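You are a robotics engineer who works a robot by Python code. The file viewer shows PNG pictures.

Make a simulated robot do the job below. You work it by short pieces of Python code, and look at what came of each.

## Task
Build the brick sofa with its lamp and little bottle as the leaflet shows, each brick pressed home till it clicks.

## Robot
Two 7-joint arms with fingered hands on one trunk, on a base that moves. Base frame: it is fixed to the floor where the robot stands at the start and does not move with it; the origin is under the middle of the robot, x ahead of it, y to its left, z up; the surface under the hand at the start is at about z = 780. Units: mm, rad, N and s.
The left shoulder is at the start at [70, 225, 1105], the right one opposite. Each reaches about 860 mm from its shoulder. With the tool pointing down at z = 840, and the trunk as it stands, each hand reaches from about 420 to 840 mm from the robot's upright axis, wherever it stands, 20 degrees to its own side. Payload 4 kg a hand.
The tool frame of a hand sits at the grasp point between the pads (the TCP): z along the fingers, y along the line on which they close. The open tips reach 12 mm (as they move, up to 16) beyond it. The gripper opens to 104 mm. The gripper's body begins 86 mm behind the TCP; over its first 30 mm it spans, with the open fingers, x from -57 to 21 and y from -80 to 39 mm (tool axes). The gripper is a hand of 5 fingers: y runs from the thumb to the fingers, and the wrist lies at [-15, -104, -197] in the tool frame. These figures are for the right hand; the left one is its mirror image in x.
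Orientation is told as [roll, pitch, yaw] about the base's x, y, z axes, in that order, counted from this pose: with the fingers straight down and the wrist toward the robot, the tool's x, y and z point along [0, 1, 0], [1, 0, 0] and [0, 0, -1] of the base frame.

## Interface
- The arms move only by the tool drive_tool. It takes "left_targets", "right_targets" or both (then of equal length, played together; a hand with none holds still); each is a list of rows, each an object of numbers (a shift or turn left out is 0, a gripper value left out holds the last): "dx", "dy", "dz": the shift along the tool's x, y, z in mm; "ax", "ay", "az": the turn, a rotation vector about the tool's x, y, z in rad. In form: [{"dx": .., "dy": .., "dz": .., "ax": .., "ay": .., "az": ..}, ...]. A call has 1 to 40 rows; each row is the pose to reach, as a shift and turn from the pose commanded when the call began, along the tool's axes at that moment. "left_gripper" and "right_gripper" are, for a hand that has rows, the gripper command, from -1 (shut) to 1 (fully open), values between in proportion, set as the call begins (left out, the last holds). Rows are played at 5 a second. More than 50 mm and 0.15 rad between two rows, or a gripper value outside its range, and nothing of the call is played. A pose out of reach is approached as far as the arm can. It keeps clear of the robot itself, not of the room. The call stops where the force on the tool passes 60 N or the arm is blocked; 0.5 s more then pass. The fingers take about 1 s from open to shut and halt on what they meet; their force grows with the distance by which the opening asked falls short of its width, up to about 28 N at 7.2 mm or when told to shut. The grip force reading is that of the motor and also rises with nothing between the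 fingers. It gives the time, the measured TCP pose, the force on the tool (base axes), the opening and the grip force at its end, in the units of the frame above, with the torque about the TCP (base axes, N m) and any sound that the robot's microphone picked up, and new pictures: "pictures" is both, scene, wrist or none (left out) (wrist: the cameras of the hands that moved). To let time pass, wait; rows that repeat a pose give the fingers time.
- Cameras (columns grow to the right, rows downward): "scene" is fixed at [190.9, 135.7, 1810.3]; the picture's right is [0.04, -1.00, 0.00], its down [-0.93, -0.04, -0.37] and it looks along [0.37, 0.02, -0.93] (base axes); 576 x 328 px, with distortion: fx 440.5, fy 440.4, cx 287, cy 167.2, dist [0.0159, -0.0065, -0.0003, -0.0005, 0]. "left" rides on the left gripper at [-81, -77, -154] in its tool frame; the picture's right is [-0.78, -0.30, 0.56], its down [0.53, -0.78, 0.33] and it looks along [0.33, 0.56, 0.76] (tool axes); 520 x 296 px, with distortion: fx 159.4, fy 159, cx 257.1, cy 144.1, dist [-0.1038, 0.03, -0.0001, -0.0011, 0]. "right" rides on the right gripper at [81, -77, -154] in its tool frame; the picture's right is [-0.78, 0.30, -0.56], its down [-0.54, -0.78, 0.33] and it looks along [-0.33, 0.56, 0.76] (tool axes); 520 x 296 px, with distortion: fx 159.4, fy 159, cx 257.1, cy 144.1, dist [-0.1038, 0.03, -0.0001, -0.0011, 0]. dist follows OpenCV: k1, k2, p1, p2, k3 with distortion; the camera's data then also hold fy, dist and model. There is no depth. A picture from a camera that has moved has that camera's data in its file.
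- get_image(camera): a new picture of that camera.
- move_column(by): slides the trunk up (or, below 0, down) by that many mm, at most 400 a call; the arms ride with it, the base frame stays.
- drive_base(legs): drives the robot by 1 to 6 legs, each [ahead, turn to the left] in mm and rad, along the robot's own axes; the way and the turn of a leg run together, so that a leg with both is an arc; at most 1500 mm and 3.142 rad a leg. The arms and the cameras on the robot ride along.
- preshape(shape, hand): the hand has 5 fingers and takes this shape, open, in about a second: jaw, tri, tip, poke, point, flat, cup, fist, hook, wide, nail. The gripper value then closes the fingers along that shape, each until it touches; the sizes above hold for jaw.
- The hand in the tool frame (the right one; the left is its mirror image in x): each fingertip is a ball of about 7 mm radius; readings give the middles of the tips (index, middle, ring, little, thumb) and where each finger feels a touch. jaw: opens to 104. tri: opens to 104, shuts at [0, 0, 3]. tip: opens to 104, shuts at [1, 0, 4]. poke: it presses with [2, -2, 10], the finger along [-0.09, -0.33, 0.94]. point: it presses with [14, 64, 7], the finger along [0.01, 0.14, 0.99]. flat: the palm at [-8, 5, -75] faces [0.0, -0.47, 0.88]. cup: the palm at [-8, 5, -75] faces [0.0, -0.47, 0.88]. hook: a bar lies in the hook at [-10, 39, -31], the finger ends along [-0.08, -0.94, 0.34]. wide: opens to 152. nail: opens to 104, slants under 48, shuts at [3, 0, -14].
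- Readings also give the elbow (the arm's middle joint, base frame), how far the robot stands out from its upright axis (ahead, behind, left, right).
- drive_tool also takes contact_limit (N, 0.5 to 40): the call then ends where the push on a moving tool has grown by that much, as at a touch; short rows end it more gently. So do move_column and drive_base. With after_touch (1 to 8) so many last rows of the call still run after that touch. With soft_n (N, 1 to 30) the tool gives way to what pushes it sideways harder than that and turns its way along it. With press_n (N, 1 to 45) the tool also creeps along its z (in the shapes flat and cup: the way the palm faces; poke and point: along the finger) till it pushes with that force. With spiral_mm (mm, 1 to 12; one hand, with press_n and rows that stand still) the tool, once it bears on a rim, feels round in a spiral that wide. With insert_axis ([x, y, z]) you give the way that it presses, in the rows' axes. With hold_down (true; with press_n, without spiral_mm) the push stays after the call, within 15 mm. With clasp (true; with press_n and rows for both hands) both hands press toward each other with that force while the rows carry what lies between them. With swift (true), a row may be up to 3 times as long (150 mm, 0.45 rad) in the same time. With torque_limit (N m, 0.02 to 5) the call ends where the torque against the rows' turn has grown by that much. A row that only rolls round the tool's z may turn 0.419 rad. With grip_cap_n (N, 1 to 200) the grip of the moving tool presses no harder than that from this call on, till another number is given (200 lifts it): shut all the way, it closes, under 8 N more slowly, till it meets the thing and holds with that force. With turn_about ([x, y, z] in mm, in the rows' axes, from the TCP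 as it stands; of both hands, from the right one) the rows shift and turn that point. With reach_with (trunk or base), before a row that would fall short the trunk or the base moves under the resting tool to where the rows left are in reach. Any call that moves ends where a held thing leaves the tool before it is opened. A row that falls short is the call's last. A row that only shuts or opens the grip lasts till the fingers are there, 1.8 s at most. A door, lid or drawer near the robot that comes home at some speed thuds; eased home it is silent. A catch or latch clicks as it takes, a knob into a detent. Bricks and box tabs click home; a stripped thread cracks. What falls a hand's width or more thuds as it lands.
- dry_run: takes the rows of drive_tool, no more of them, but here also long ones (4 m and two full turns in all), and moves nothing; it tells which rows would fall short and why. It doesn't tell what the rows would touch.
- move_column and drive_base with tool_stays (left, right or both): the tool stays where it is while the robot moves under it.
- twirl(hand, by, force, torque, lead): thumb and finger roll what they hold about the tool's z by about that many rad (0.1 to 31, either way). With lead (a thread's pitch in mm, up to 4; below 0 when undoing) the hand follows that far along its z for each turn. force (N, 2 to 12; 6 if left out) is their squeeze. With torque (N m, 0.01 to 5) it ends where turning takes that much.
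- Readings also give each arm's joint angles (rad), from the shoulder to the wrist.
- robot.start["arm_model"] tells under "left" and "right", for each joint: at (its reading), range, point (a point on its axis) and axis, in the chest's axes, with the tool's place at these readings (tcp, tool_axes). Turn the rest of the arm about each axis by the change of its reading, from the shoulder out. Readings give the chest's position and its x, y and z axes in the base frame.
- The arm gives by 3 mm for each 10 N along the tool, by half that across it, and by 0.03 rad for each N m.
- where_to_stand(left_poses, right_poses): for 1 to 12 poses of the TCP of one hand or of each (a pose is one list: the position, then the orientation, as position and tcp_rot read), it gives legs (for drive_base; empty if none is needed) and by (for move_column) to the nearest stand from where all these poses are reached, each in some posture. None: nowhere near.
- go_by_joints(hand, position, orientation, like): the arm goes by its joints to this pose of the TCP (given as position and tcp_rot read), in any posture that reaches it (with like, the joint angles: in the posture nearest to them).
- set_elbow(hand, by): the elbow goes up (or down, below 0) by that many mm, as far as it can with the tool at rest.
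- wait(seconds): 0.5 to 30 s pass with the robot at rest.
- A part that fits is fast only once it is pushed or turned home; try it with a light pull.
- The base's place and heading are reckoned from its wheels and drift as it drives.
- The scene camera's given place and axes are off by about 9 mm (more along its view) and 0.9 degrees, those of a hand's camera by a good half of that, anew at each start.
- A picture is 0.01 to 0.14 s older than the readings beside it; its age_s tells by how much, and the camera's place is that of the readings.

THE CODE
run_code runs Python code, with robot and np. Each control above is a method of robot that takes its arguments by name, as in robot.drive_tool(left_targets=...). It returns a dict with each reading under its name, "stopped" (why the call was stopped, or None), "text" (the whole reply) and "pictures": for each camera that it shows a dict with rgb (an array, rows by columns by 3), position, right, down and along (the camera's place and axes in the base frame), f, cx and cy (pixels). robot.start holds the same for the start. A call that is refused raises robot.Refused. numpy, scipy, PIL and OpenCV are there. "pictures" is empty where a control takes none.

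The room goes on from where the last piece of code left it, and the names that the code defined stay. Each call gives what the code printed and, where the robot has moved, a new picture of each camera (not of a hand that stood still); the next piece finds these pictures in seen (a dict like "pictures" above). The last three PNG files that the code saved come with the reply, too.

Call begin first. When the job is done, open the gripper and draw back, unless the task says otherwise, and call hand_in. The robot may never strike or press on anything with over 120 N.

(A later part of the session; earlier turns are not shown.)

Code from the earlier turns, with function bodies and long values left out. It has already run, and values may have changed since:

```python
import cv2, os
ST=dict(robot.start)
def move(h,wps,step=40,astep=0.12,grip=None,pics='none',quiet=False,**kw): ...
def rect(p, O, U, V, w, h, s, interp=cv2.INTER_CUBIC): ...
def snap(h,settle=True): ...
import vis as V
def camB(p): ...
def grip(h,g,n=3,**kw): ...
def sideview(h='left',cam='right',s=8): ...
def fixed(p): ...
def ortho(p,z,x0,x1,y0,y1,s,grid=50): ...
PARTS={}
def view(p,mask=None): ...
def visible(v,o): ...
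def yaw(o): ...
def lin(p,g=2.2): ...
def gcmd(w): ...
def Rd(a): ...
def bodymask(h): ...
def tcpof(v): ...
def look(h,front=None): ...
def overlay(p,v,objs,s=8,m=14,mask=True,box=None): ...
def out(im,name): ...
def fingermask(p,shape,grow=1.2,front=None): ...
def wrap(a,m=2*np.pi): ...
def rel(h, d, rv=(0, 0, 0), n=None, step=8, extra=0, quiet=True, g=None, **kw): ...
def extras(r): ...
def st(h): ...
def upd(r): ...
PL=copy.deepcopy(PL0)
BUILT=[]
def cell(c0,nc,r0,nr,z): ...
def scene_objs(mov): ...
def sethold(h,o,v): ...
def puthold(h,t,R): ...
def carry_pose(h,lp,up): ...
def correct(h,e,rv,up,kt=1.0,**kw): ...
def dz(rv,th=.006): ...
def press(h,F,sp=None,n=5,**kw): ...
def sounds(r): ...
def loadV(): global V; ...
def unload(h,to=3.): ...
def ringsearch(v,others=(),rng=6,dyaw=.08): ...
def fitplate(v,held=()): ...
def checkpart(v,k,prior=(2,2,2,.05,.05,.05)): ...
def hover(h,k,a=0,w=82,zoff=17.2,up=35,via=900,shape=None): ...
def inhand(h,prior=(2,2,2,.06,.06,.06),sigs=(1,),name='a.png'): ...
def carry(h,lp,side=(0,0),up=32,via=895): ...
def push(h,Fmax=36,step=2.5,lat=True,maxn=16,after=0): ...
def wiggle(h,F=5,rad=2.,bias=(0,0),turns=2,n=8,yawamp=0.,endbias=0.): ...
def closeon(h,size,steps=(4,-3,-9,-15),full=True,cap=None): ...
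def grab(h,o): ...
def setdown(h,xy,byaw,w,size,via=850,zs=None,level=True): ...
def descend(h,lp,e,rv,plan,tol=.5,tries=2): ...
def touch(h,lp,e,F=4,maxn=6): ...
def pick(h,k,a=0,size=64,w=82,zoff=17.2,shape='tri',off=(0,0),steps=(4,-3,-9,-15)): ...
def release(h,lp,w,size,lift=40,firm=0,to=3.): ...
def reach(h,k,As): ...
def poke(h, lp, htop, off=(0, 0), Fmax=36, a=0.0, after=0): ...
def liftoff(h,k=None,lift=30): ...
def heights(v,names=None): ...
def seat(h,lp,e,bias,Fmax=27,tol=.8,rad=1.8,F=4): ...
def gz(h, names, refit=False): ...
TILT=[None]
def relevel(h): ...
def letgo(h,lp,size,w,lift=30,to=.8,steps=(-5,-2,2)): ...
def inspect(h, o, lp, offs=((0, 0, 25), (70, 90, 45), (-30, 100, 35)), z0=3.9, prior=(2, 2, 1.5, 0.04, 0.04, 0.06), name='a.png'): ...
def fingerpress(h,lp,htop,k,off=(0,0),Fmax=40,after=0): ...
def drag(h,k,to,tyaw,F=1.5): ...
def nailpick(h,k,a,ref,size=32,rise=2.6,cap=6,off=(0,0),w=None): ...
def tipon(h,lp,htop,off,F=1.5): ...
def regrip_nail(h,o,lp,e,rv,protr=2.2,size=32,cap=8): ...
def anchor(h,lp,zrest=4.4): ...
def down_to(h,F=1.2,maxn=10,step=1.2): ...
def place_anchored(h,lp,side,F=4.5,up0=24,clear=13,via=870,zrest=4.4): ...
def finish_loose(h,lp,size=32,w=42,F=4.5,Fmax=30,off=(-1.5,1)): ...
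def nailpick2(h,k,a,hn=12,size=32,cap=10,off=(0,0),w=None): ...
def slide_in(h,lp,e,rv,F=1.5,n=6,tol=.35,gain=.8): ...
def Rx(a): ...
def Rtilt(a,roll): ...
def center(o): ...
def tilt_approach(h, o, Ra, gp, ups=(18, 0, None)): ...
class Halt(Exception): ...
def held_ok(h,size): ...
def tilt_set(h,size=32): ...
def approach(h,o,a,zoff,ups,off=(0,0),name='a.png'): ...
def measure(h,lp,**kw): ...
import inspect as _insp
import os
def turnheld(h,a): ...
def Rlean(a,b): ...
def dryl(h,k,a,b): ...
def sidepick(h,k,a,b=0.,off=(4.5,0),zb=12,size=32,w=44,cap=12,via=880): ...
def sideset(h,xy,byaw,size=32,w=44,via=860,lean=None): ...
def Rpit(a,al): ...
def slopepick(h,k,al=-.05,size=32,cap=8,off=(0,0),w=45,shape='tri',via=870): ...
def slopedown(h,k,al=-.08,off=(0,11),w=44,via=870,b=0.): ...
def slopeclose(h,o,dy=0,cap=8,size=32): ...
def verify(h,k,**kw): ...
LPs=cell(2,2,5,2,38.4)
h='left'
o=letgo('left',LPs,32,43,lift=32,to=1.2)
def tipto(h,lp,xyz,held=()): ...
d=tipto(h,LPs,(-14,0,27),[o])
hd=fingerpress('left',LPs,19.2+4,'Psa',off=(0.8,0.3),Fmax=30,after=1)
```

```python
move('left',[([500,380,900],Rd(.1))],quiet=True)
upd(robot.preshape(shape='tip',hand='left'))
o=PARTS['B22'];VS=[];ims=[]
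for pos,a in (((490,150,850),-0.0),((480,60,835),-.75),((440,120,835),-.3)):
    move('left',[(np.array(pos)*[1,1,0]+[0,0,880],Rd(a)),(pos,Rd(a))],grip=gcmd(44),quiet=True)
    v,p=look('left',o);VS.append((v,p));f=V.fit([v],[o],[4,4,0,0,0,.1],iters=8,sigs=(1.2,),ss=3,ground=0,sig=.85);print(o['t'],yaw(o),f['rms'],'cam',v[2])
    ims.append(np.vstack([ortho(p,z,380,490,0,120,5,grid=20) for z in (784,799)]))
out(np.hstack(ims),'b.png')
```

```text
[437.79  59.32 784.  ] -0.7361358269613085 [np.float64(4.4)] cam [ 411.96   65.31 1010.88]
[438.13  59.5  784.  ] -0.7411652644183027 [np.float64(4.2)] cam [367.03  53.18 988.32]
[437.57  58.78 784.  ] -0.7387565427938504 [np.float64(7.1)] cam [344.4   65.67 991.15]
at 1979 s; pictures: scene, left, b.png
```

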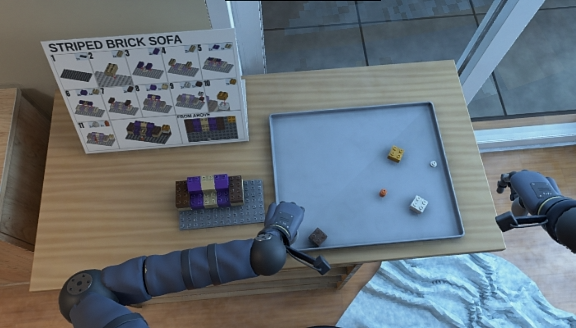

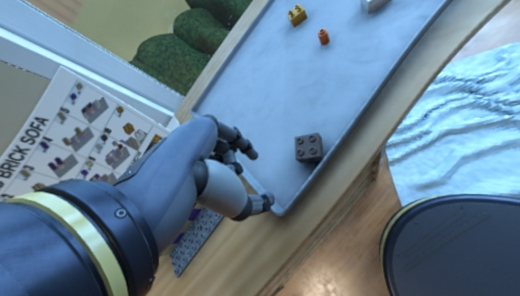

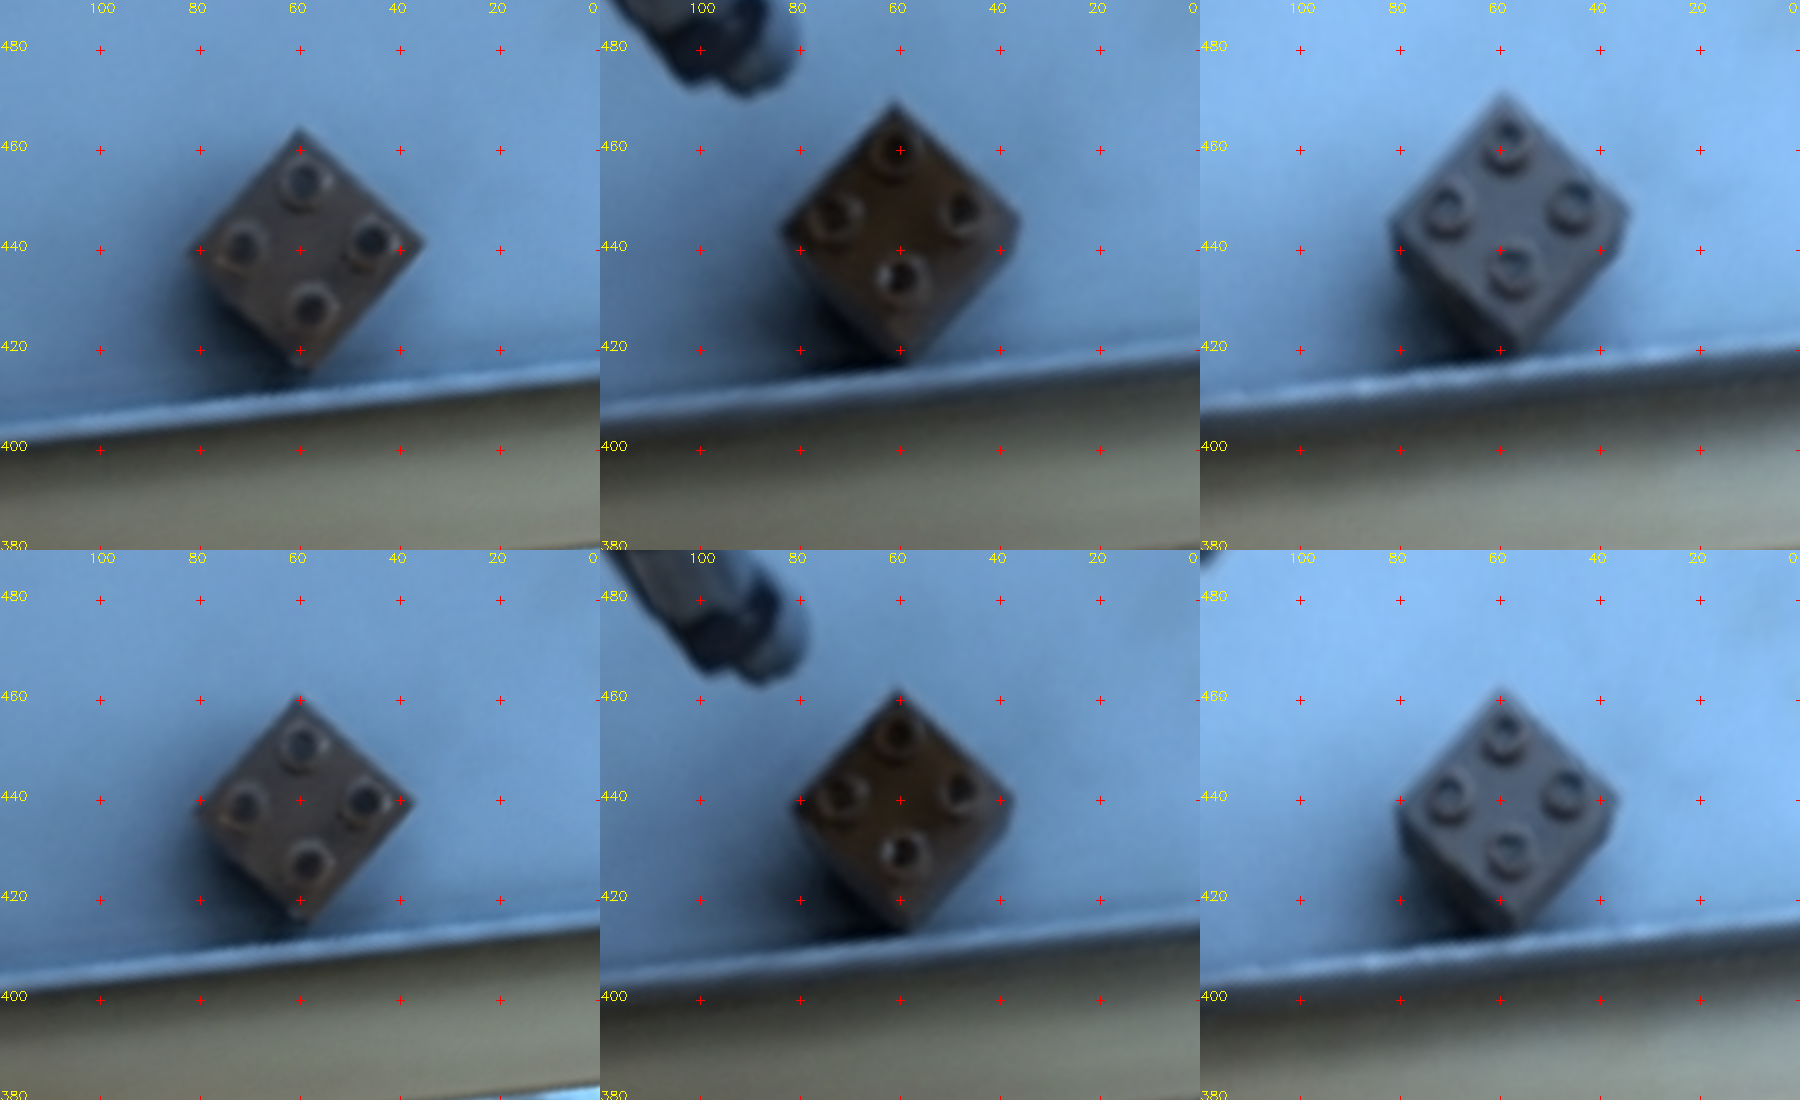

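```python
o=sidepick('left','B22',0,off=(0,7),zb=14.2,w=40,via=860)
relevel('left')
o=sideset('left',(560,40),0.05)
```

```text
left p=[442.5  63.7 839.3] rot=[-0.002, 0.002, -0.738] F=[0.0, 0.0, 0.5] w=40.3 g=0.1 stop=None
 part [437.76  59.03 784.  ] -0.727 [5.5] move [  0.49   0.62 -17.24]
 part [438.27  59.42 784.  ] -0.735 [6.] move [ -0.65  -1.25 -18.64]
 part [438.07  58.46 784.  ] -0.739 [6.6] move [ 0.83  0.97 -1.3 ]
left [442.4, 64.0, 800.2] [0.0, 0.002, -0.736] F [-0.01, 0.13, -0.06] T [0.02, -0.01, 0.01] w 28.6 g 12.1 tips [[0.4, 19.6, 3.8], [-0.3, -21.2, 1.9]] touch [[0.4, 16.0, 3.8], None, None, None, [-0.7, -14.8, 2.5]]
 inhand [-6.81 -0.06 15.3 ] world tilt [-784.   13.   22.] [4.1]
left [443.3, 64.6, 827.4] [0.0, 0.002, -0.736] F [0.14, 0.12, -0.29] T [-0.01, 0.0, -0.01] w 28.0 g 11.7 tips [[0.4, 19.6, 3.8], [0.7, -21.8, 3.5]] touch [[0.2, 16.2, 3.8], None, None, None, [1.0, -16.1, 3.6]]
left [560.0, 45.7, 799.3] [0.0, -0.002, 0.105] F [0.63, 0.32, 2.25] T [0.02, 0.0, 0.02] w 27.3 g 11.7 tips [[0.4, 19.6, 3.8], [0.1, -20.7, 3.5]] touch [[0.4, 15.7, 5.0], None, None, None, [0.3, -16.1, 2.6]]
 set B22 [560.32  39.45 784.  ] 0.082 [4.6]
at 2010 s; pictures: scene, left, a.png
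```

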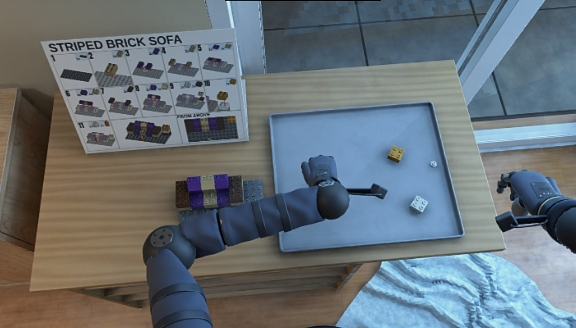

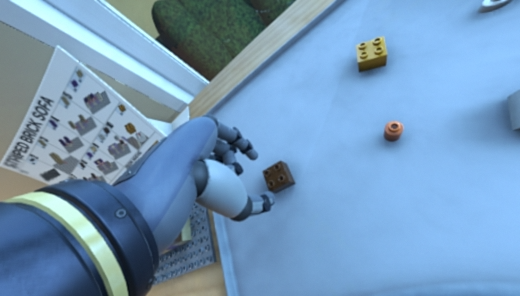

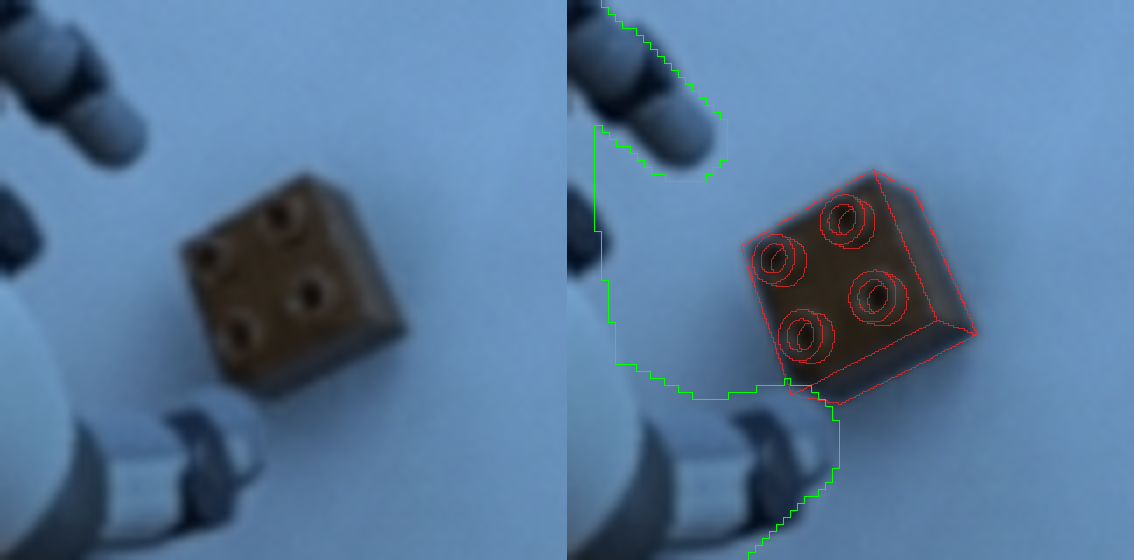

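```python
print(os.listdir('pics')[:10],len(os.listdir('pics')))
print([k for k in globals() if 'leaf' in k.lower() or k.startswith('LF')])
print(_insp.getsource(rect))
move('left',[([560,45,900],Rd(.1)),([585,300,900],Rd(-.25))],quiet=True)
ps=[snap('left') for i in range(3)]
im=np.mean([q['rgb'].astype(np.float32) for q in ps],0).astype(np.uint8)
out(cv2.resize(im,None,fx=3.4,fy=3.4,interpolation=cv2.INTER_CUBIC),'b.png')
```

```text
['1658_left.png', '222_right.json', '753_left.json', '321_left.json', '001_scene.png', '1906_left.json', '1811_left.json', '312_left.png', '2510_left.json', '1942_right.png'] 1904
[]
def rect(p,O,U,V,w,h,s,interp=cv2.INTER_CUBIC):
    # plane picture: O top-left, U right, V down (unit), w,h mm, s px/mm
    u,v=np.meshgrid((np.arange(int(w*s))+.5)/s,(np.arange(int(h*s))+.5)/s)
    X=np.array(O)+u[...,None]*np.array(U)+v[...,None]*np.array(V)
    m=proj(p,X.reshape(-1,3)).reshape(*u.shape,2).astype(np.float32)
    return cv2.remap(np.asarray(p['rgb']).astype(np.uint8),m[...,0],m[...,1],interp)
at 2014 s; pictures: scene, left, b.png
```

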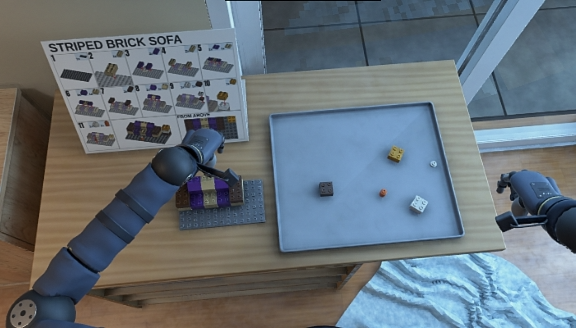

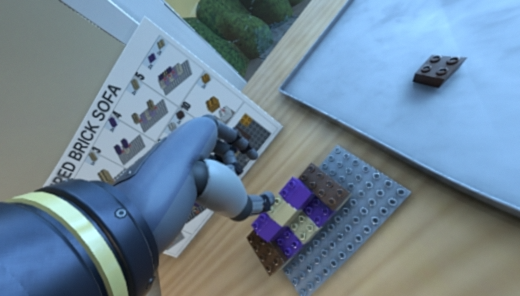

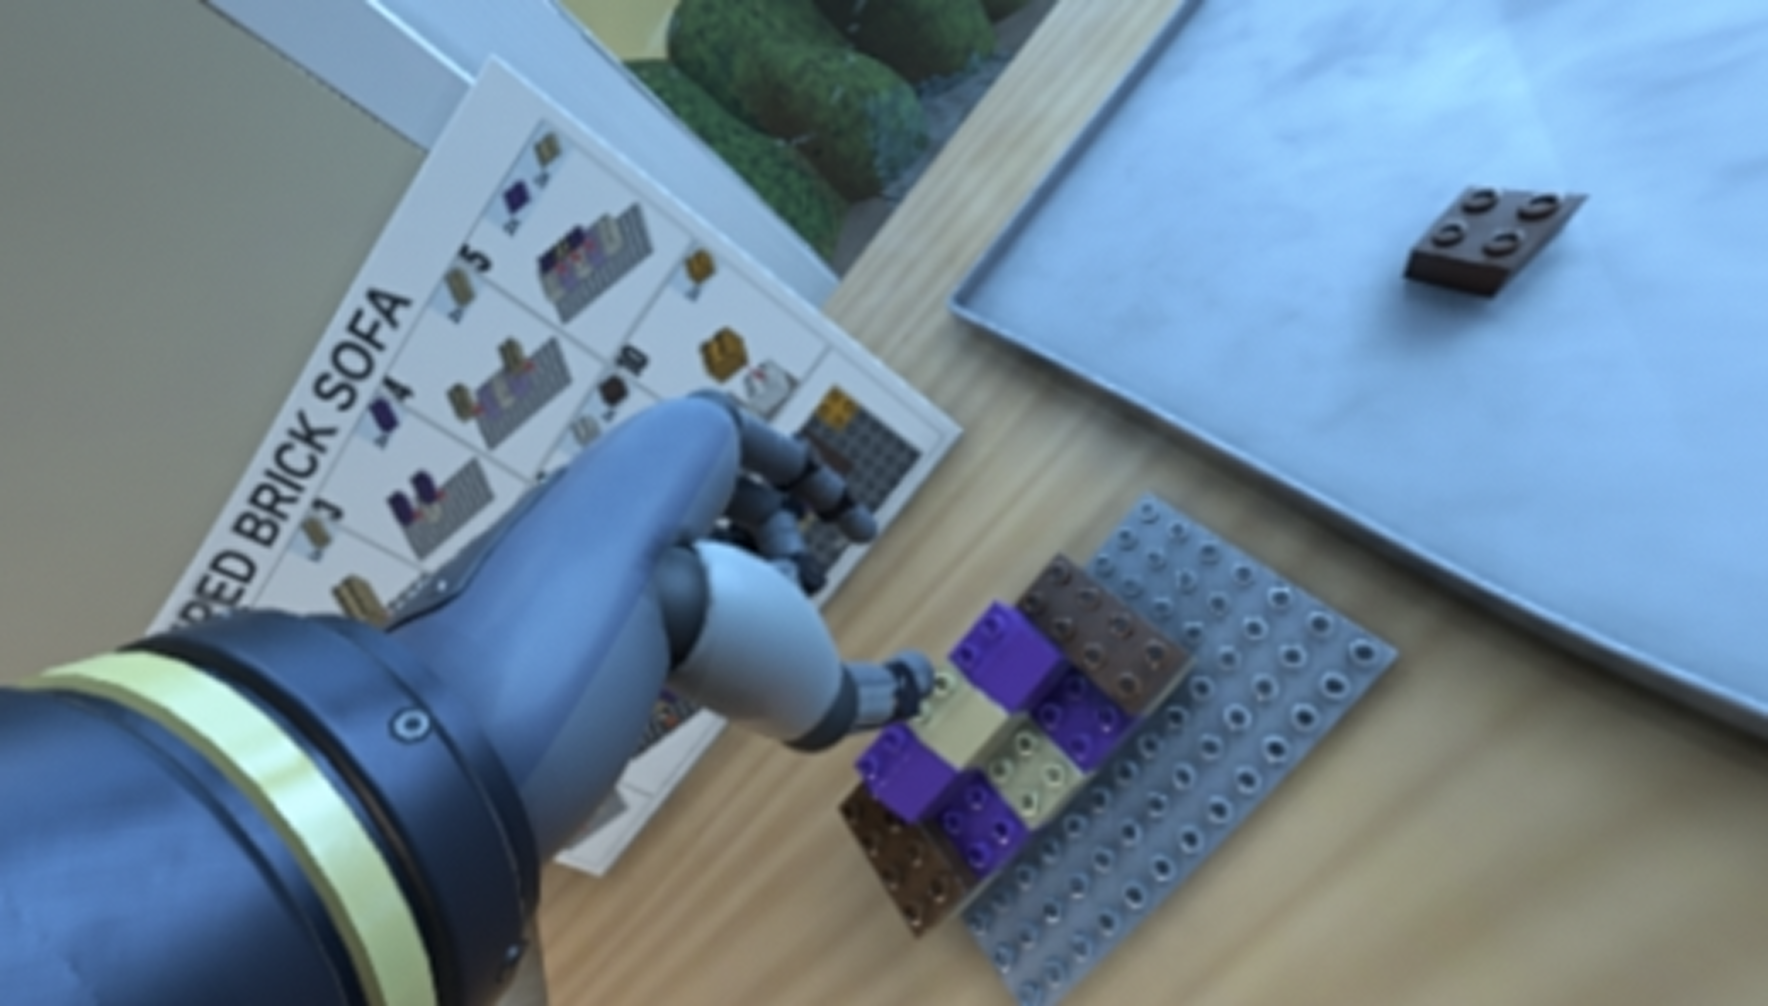

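```python
pa=ps[0]
move('left',[([580,470,890],Rd(.75))],quiet=True)
ps=[snap('left') for i in range(4)]
im=np.mean([q['rgb'].astype(np.float32) for q in ps],0).astype(np.uint8)
out(cv2.resize(im[:200,130:430],None,fx=5.5,fy=5.5,interpolation=cv2.INTER_CUBIC),'b.png')
```

```text
at 2018 s; pictures: scene, left, b.png
```

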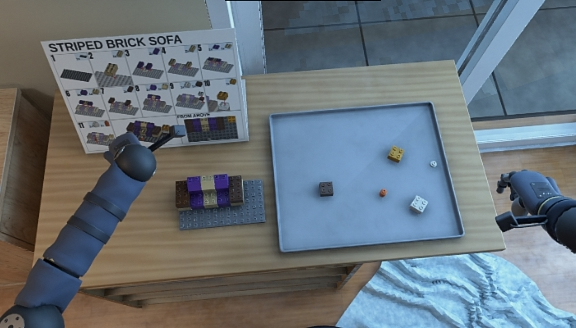

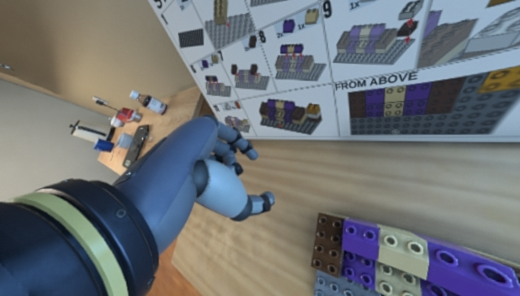

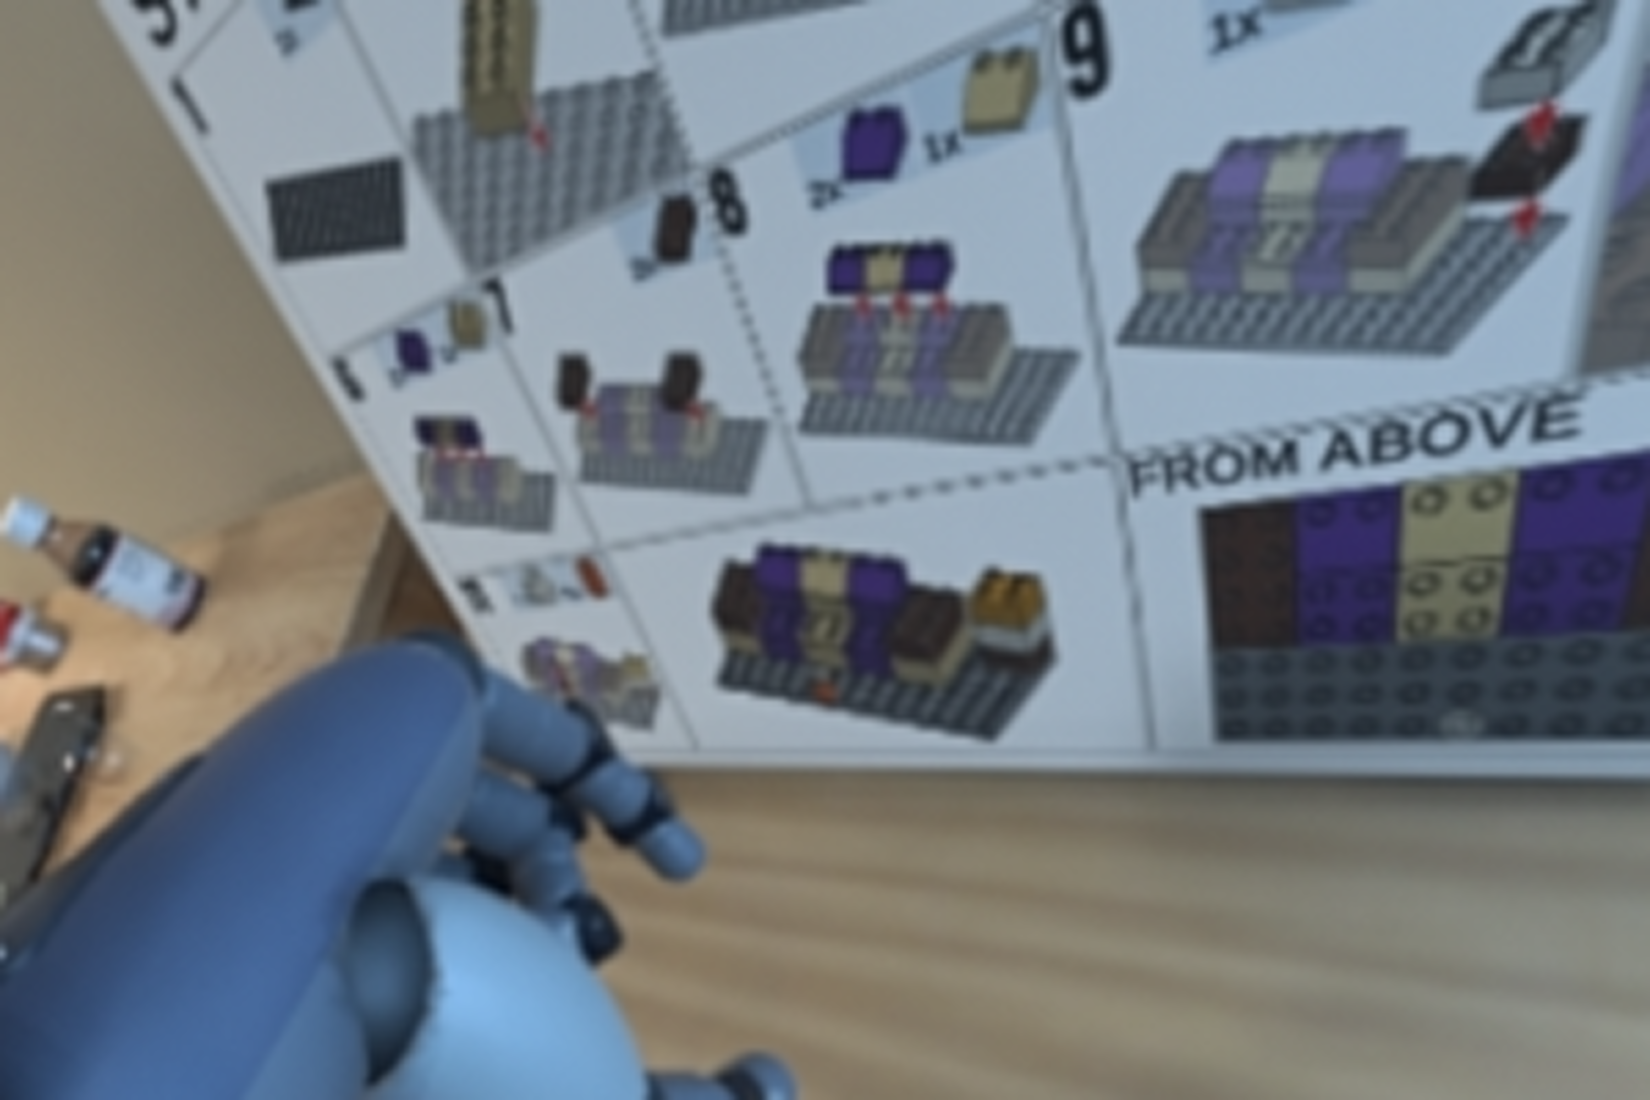

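```python
move('left',[([540,400,905],Rd(.3))],quiet=True)
o=nailpick2('left','B22',0,hn=12.5,off=(0,-1.5))
```

```text
left p=[560.7  38.5 834.4] rot=[-0.004, 0.007, 0.078] F=[-0.2, -0.2, -0.7] w=42.6 g=0.1 stop=None
 part [560.83  38.96 784.  ] 0.091 [4.9] move [  0.41  -0.67 -26.83]
 part [560.62  38.88 784.  ] 0.088 [6.3] move [  0.93  -0.3  -17.83]
 part [559.71  39.29 784.  ] 0.084 [3.5] move [-0.69 -0.24 -0.03]
left [561.2, 37.7, 789.6] [-0.007, -0.002, 0.084] F [0.31, -0.21, 2.47] T [-0.02, 0.06, -0.02] w 27.9 g 10.0 tips [[-2.3, 20.9, -14.5], [-1.6, -20.7, -15.1]] touch [[0.5, 16.5, -10.2], None, None, None, [0.6, -15.3, -9.1]]
 inhand [0.89 0.2  4.96] world tilt [104. -13.  31.] [4.1]
left [561.2, 38.5, 805.4] [-0.007, -0.003, 0.084] F [-0.27, 0.07, -0.1] T [0.02, -0.01, 0.01] w 27.3 g 10.0 tips [[-2.3, 20.9, -14.5], [-1.6, -20.7, -15.1]] touch [[0.9, 15.6, -9.9], None, None, None, [-0.2, -15.7, -8.7]]
at 2038 s; pictures: scene, left, a.png
```

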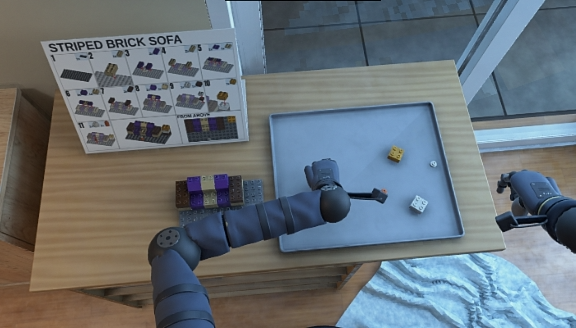

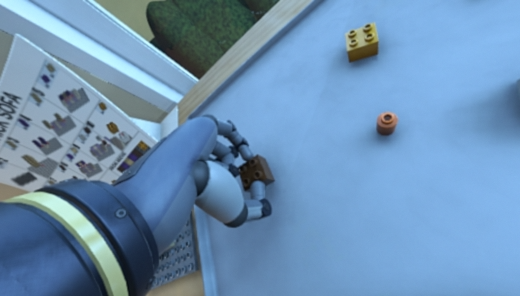

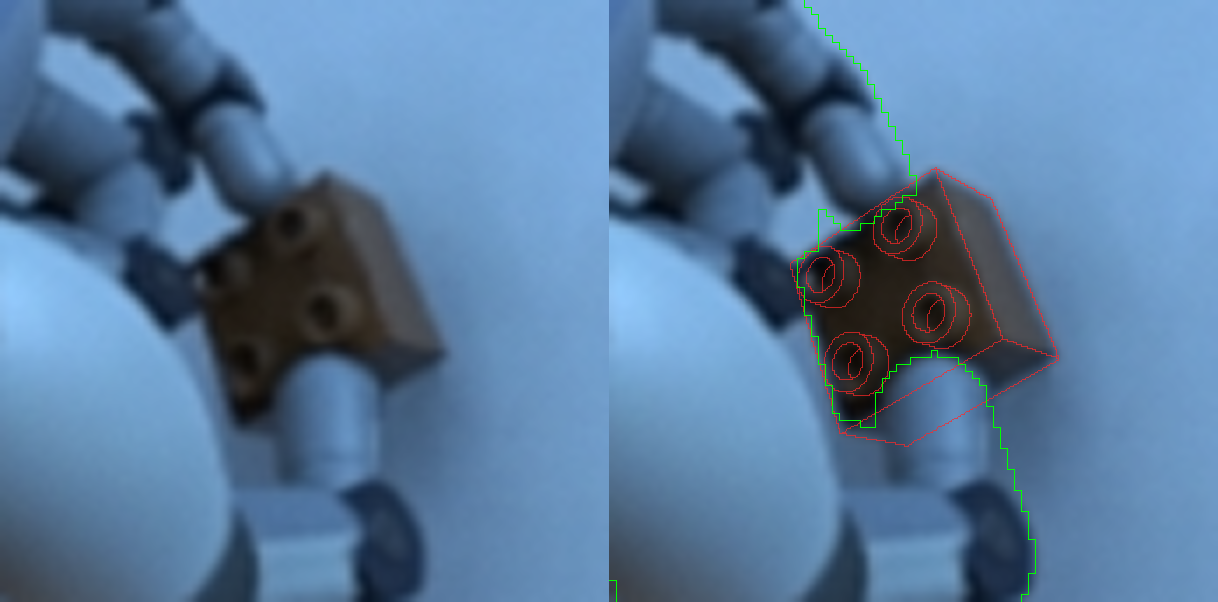

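```python
LPs=cell(11,2,5,2,0);BIAS=np.array([0.,0.,0])
e,rv=place_anchored('left',LPs,(-1.5,-2.),up0=26,clear=13,via=885)
```

```text
pl [518.1 295.4 781.5] 0.117 [6.7 3.2] inh [ 1.9 -0.2  4.9] ERR [-1.48 -0.67 25.68] rot [ 31.  24. -20.] F [-0.2 -0.1 -0.4]
 pl [517.8 296.1 781.4] 0.119 [7.2 3.6] inh [ 1.6 -0.6  4.9] ERR [-2.86 -2.52 12.99] rot [20. 35. 22.] F [-0.2 -0.4 -0. ]
 pl [518.2 296.3 780.6] 0.119 [6.6 3.1] inh [ 1.5 -0.4  4.9] ERR [-1.73 -3.5   7.01] rot [17. 18. 29.] F [ 0.4 -0.3  0.7]
 pl [517.1 295.5 780.8] 0.118 [7.4 3.8] inh [ 1.3 -0.1  5. ] ERR [-0.81 -2.84  4.51] rot [ 8. 17. -9.] F [-0.3 -0.2  3.3]
 anchored by -0.11 ERR [-0.76 -2.8   4.4 ] [  8.  17. -10.] inh [ 1.3  -0.02  5.07]
 pl [516.7 297.  781.3] 0.117 [7.2 3.6] inh [ 1.3 -0.1  5.1] ERR [ 0.36 -1.04  4.4 ] rot [ 11.  14. -17.] F [-0.3 -1.   2.4]
 pl [517.6 295.9 781.4] 0.115 [7.8 3.6] inh [ 1.9 -0.6  5. ] ERR [-0.69  0.79  4.61] rot [52. 20. -4.] F [ 0.4 -0.2  0.4]
 pl [517.6 295.6 781.6] 0.116 [7.7 4. ] inh [ 2.8 -0.6  4.9] ERR [-0.6   1.08  4.53] rot [104.  20.  -9.] F [-1.6  1.1  2.4]
 pl [519.  296.1 781.6] 0.116 [9.2 4.6] inh [ 3.3 -0.5  4.8] ERR [-0.6   1.21  4.67] rot [139.  15.  -6.] F [-0.7  1.7  2.7]
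 pl [520.2 294.4 780.8] 0.119 [7.8 3.8] inh [ 3.6 -1.   4.6] ERR [-1.2   1.08  5.31] rot [174.  22.  11.] F [-0.3  0.9  1.1]
 pl [520.1 292.5 781.7] 0.128 [5.9 3.1] inh [ 3.9 -1.   4.5] ERR [-1.05  1.03  5.45] rot [201.  18.  21.] F [-1.5  0.6  2.5]
 pl [520.9 291.9 781.8] 0.126 [8.1 3.8] inh [ 4.1 -1.2  4.4] ERR [-1.23  1.1   5.66] rot [227.   8.  32.] F [-0.6  0.5  0.6]
 caught
left [572.4, 207.0, 798.6] [-0.053, -0.007, 0.096] F [-0.65, 0.49, 0.64] T [0.01, -0.02, -0.04] w 26.2 g 10.2 tips [[-3.3, 20.3, -13.5], [-3.1, -22.0, -13.5]] touch [[1.0, 14.4, -8.7], None, None, None, [1.0, -16.0, -7.7]]
at 2057 s; pictures: scene, left, a.png
```

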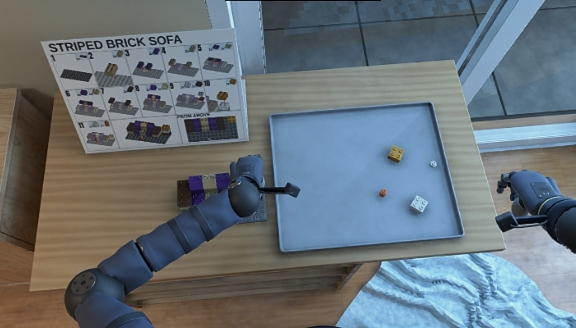

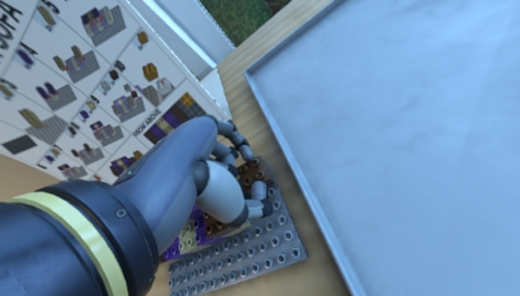

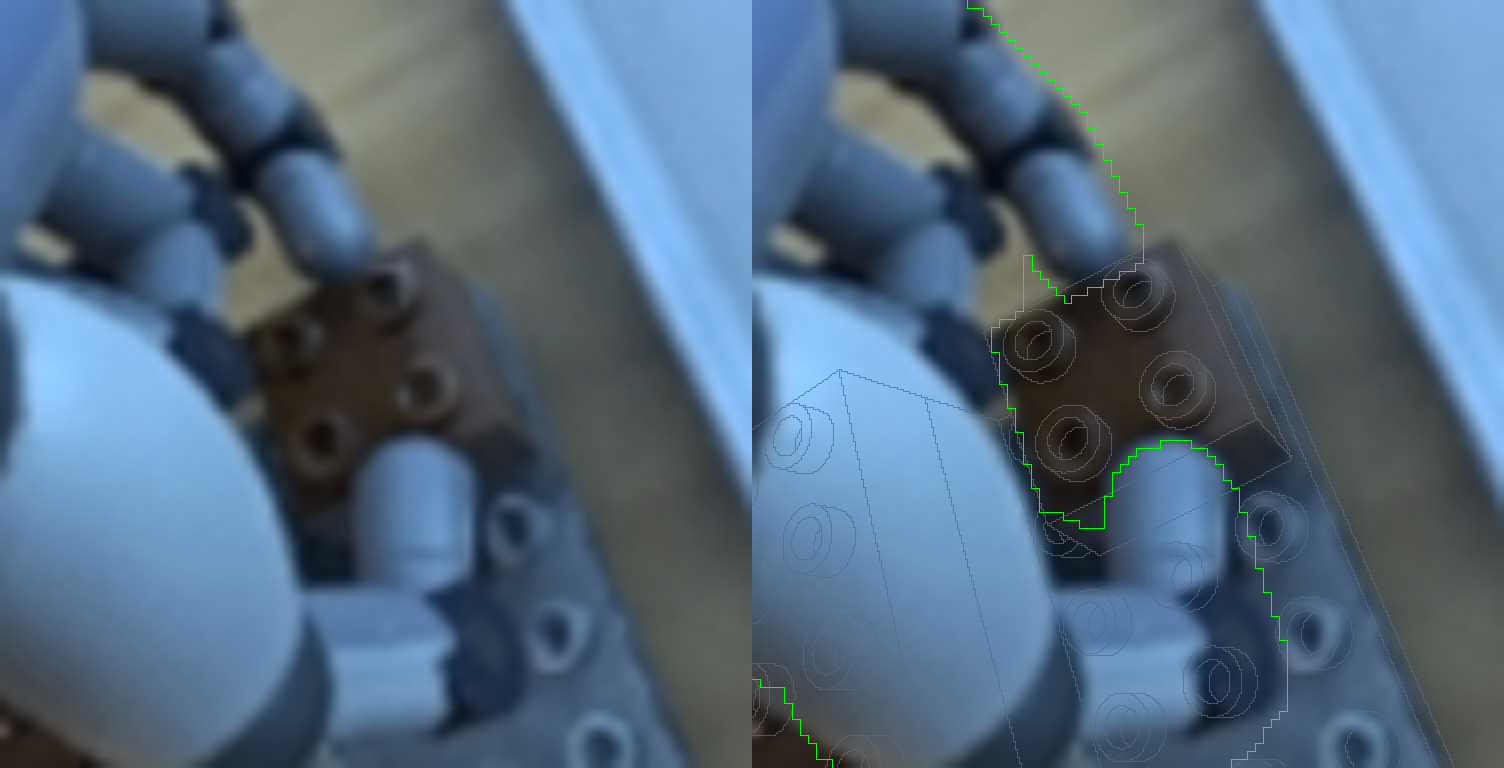

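```python
def upright(h,lp,e,rv,n=7,F=1.5,lever=15.):
    for i in range(n):
        if abs(rv[0])<.035: break
        f=ST[h+'_mean force'][2]
        r=rel(h,PL['R']@np.r_[0,np.clip(rv[0]*lever*.6,-1.2,1.2),np.clip((f-F)*.4,-.7,1)],n=2,extra=1)
        if sounds(r): print(sounds(r))
        e,rv=measure(h,lp)
    return e,rv
TILT[0]=.03
e,rv=upright('left',LPs,e,rv);st('left');TILT[0]=.015
```

```text
pl [521.4 292.4 781.3] 0.129 [7.1 3.9] inh [ 3.8 -1.   4.6] ERR [-0.98  1.39  5.33] rot [187.   3.  35.] F [-0.9 -0.8  1.7]
 pl [521.2 291.9 781.6] 0.13 [7.9 2.6] inh [ 2.5 -1.2  4.9] ERR [-1.22  1.    4.94] rot [107.  26.  27.] F [-0.6 -1.1  2. ]
 pl [520.4 293.9 780.2] 0.13 [7.9 3.4] inh [ 1.9 -1.1  5. ] ERR [-1.21  0.81  4.75] rot [62. 39. 14.] F [-0.2 -0.7  0.6]
 pl [520.4 293.9 780.3] 0.131 [7.2 2.1] inh [ 1.7 -1.1  5. ] ERR [-1.18  0.81  4.57] rot [53. 34. 15.] F [ 0.2 -1.5  2.4]
 pl [519.6 295.4 780.7] 0.128 [7.1 2.9] inh [ 1.9 -0.8  5. ] ERR [-1.12  1.05  4.28] rot [55. 34. 16.] F [ 0.8 -1.3  3.2]
 pl [521.3 295.8 781.4] 0.128 [7.2 2.8] inh [ 1.8 -0.9  5. ] ERR [-1.13  0.97  4.32] rot [56. 31. 13.] F [-0.4 -0.7  0.7]
 pl [520.4 297.2 781.2] 0.128 [7.  2.6] inh [ 1.9 -0.8  5. ] ERR [-1.12  0.8   4.53] rot [56. 19. 11.] F [-0.2 -1.   0.3]
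left [570.9, 214.2, 797.8] [-0.053, -0.009, 0.1] F [-0.22, -0.99, 0.34] T [-0.05, 0.01, 0.05] w 26.9 g 10.1 tips [[-1.5, 21.5, -13.8], [-1.8, -20.8, -14.8]] touch [[1.3, 17.1, -8.8], None, None, None, [1.4, -15.9, -7.7]]
at 2066 s; pictures: scene, left, a.png
```

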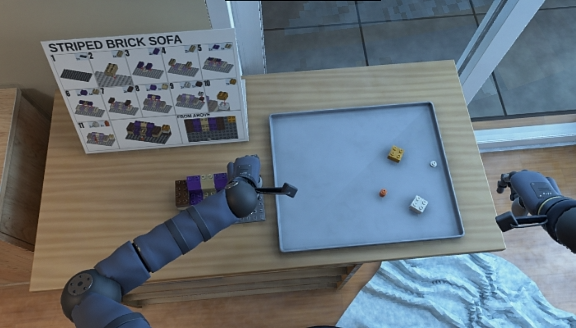

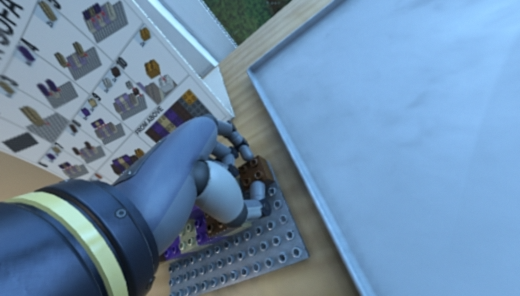

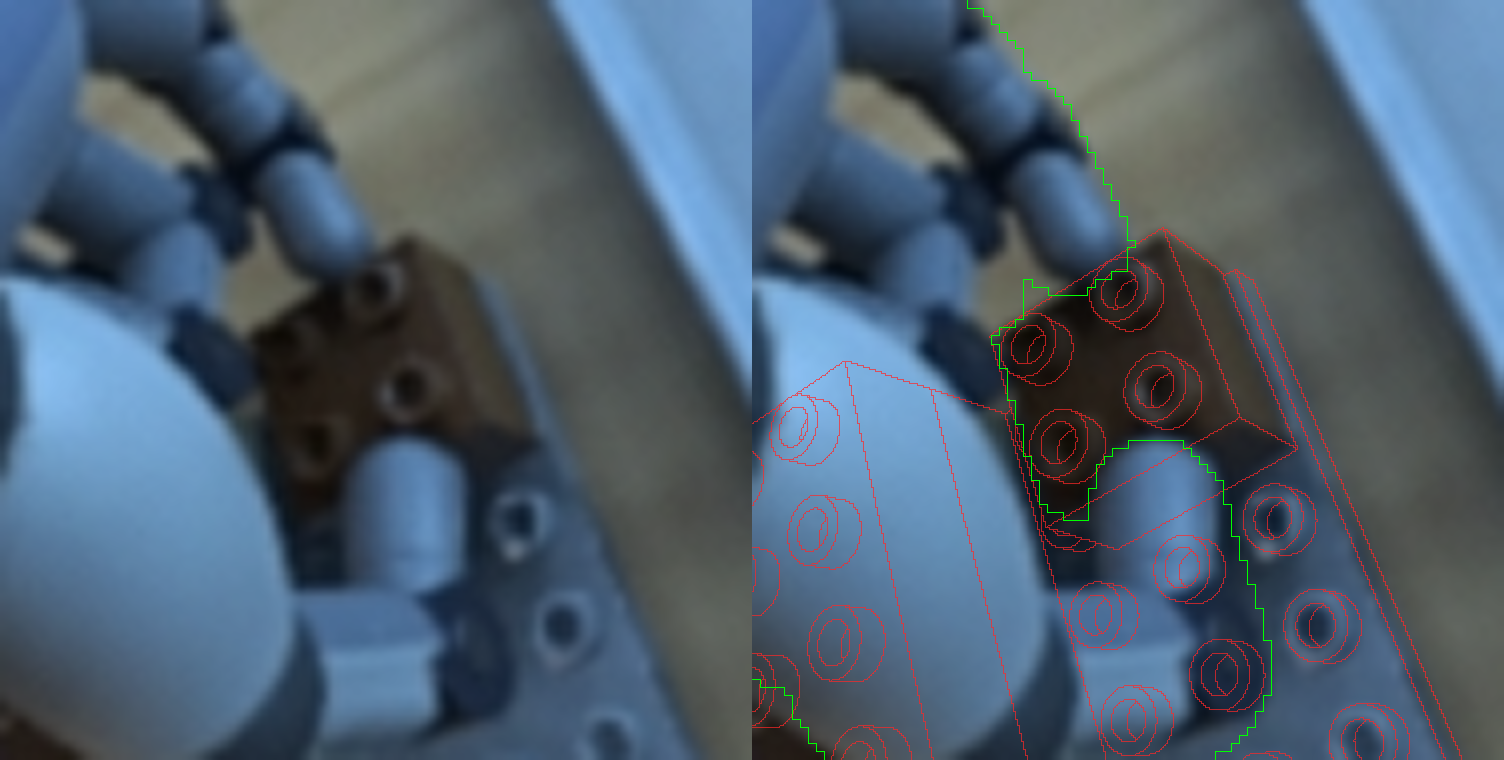

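```python
down_to('left',F=5,step=1.2);e,rv=measure('left',LPs,name=None)
o=letgo('left',LPs,32,42,lift=45,to=1.5)
OFFS=((0,0,42),(70,60,70),(-30,60,70))
e,rv=inspect('left',o,LPs,offs=OFFS)
et=e[:2]+19*np.array([rv[1],-rv[0]]);print('top err',et)
```

```text
pl [520.6 296.  782.5] 0.124 [7.7 2.6] inh [ 2.5 -0.3  4.9] ERR [-0.71  1.41  3.74] rot [61. 19. 10.] F [-0.5  0.5  5.7]
unloaded [571.3, 212.1, 798.1] [0.0, 0.0, 0.1] [0.0, 0.0, 0.09]
left [571.0, 213.0, 795.1] [-0.054, -0.007, 0.099] F [-0.11, 0.22, -0.02] T [-0.04, 0.0, 0.02] w 41.8 g 0.1 tips [[-1.0, 27.9, -13.6], [-1.4, -28.8, -14.5]] touch None
 inspect B22 ERR [-2.02  1.66  4.22] rot [109.  87.  13.] [2.5 3.1 4.2] sd [0.06 0.06 0.2 ]
top err [-0.36 -0.41]
at 2081 s; pictures: scene, left, a.png
```

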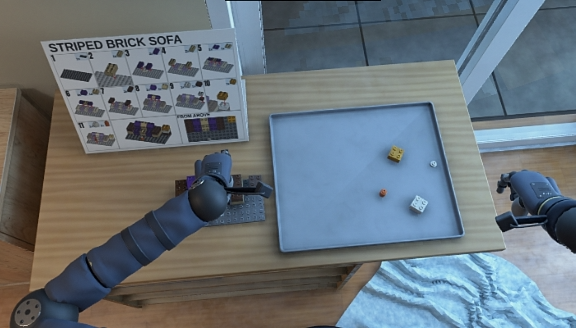

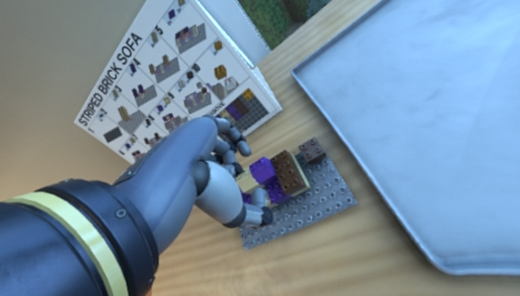

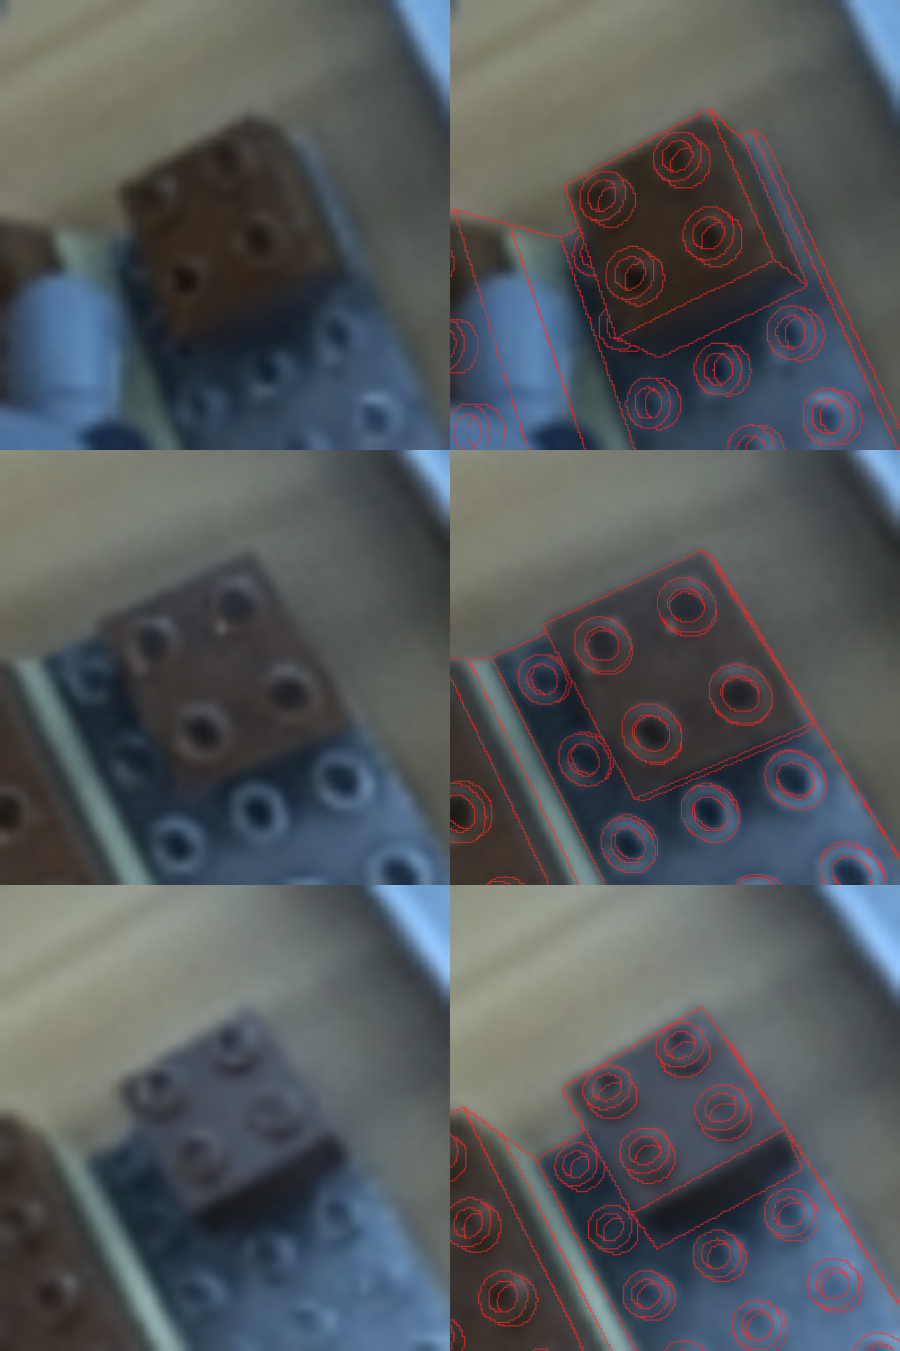

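```python
BUILT.append((o,LPs))
upd(robot.preshape(shape='poke',hand='left'))
move('left',[(PL['t']+PL['R']@(LPs+[-1.5,1,100]),Rd(yaw(PL)))],step=15,quiet=True)
hd=fingerpress('left',LPs,19.2,'B22',off=(-1.5,1),Fmax=18,after=1);print(hd)
e,rv=verify('left','B22',offs=OFFS)
```

```text
tip off [ 0.44 -0.28 -1.3 ]
left p=[570.2 218.1 819.9] rot=[-0.002, 0.001, 0.123] F=[0.5, 0.2, 0.8] w=0.0 g=0.0 stop=stopped in row 9 (left hand): the force on the tool changed by as much as was asked; the commanded pose now lies on the row's line, as far along as the tool got
left [570.2, 218.1, 819.9] [-0.002, 0.001, 0.123] F None T [0.03, 0.01, -0.02] w 0.0 g 0.0 tips [[-2.1, -0.1, 2.8], [-5.7, -2.7, -41.3]] touch [[-2.3, 1.8, 9.6], None, None, None, None]
push z/F 818.4/2 819.1/7 817.7/10 817.2/13 816.7/15 816.2/19* heard: click F [-2.13, 2.34, 18.54] T [-0.04, -0.07, 0.0]
left [570.4, 219.0, 816.2] [-0.006, -0.014, 0.123] F [-2.13, 2.34, 18.54] T [-0.04, -0.07, 0.0] w 0.0 g 0.0 tips [[-2.0, -1.2, 3.6], [-6.2, -3.1, -41.3]] touch [[-5.2, 2.7, 10.8], None, None, None, None]
unloaded [568.6, 217.4, 816.4] [0.0, -0.3, 0.4] [0.05, 0.03, 0.0]
 plate [520.4  296.9  781.89] 0.116
 check B22 [-1.01  0.36  0.78] [ -9.  48. -10.] [2.3] sd [0.35 0.38 0.89]
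click
 inspect B22 ERR [-1.27  0.91  1.32] rot [30. 59.  9.] [2.5 3.7 3.7] sd [0.06 0.07 0.22]
at 2104 s; pictures: scene, left, b.png, a.png
```

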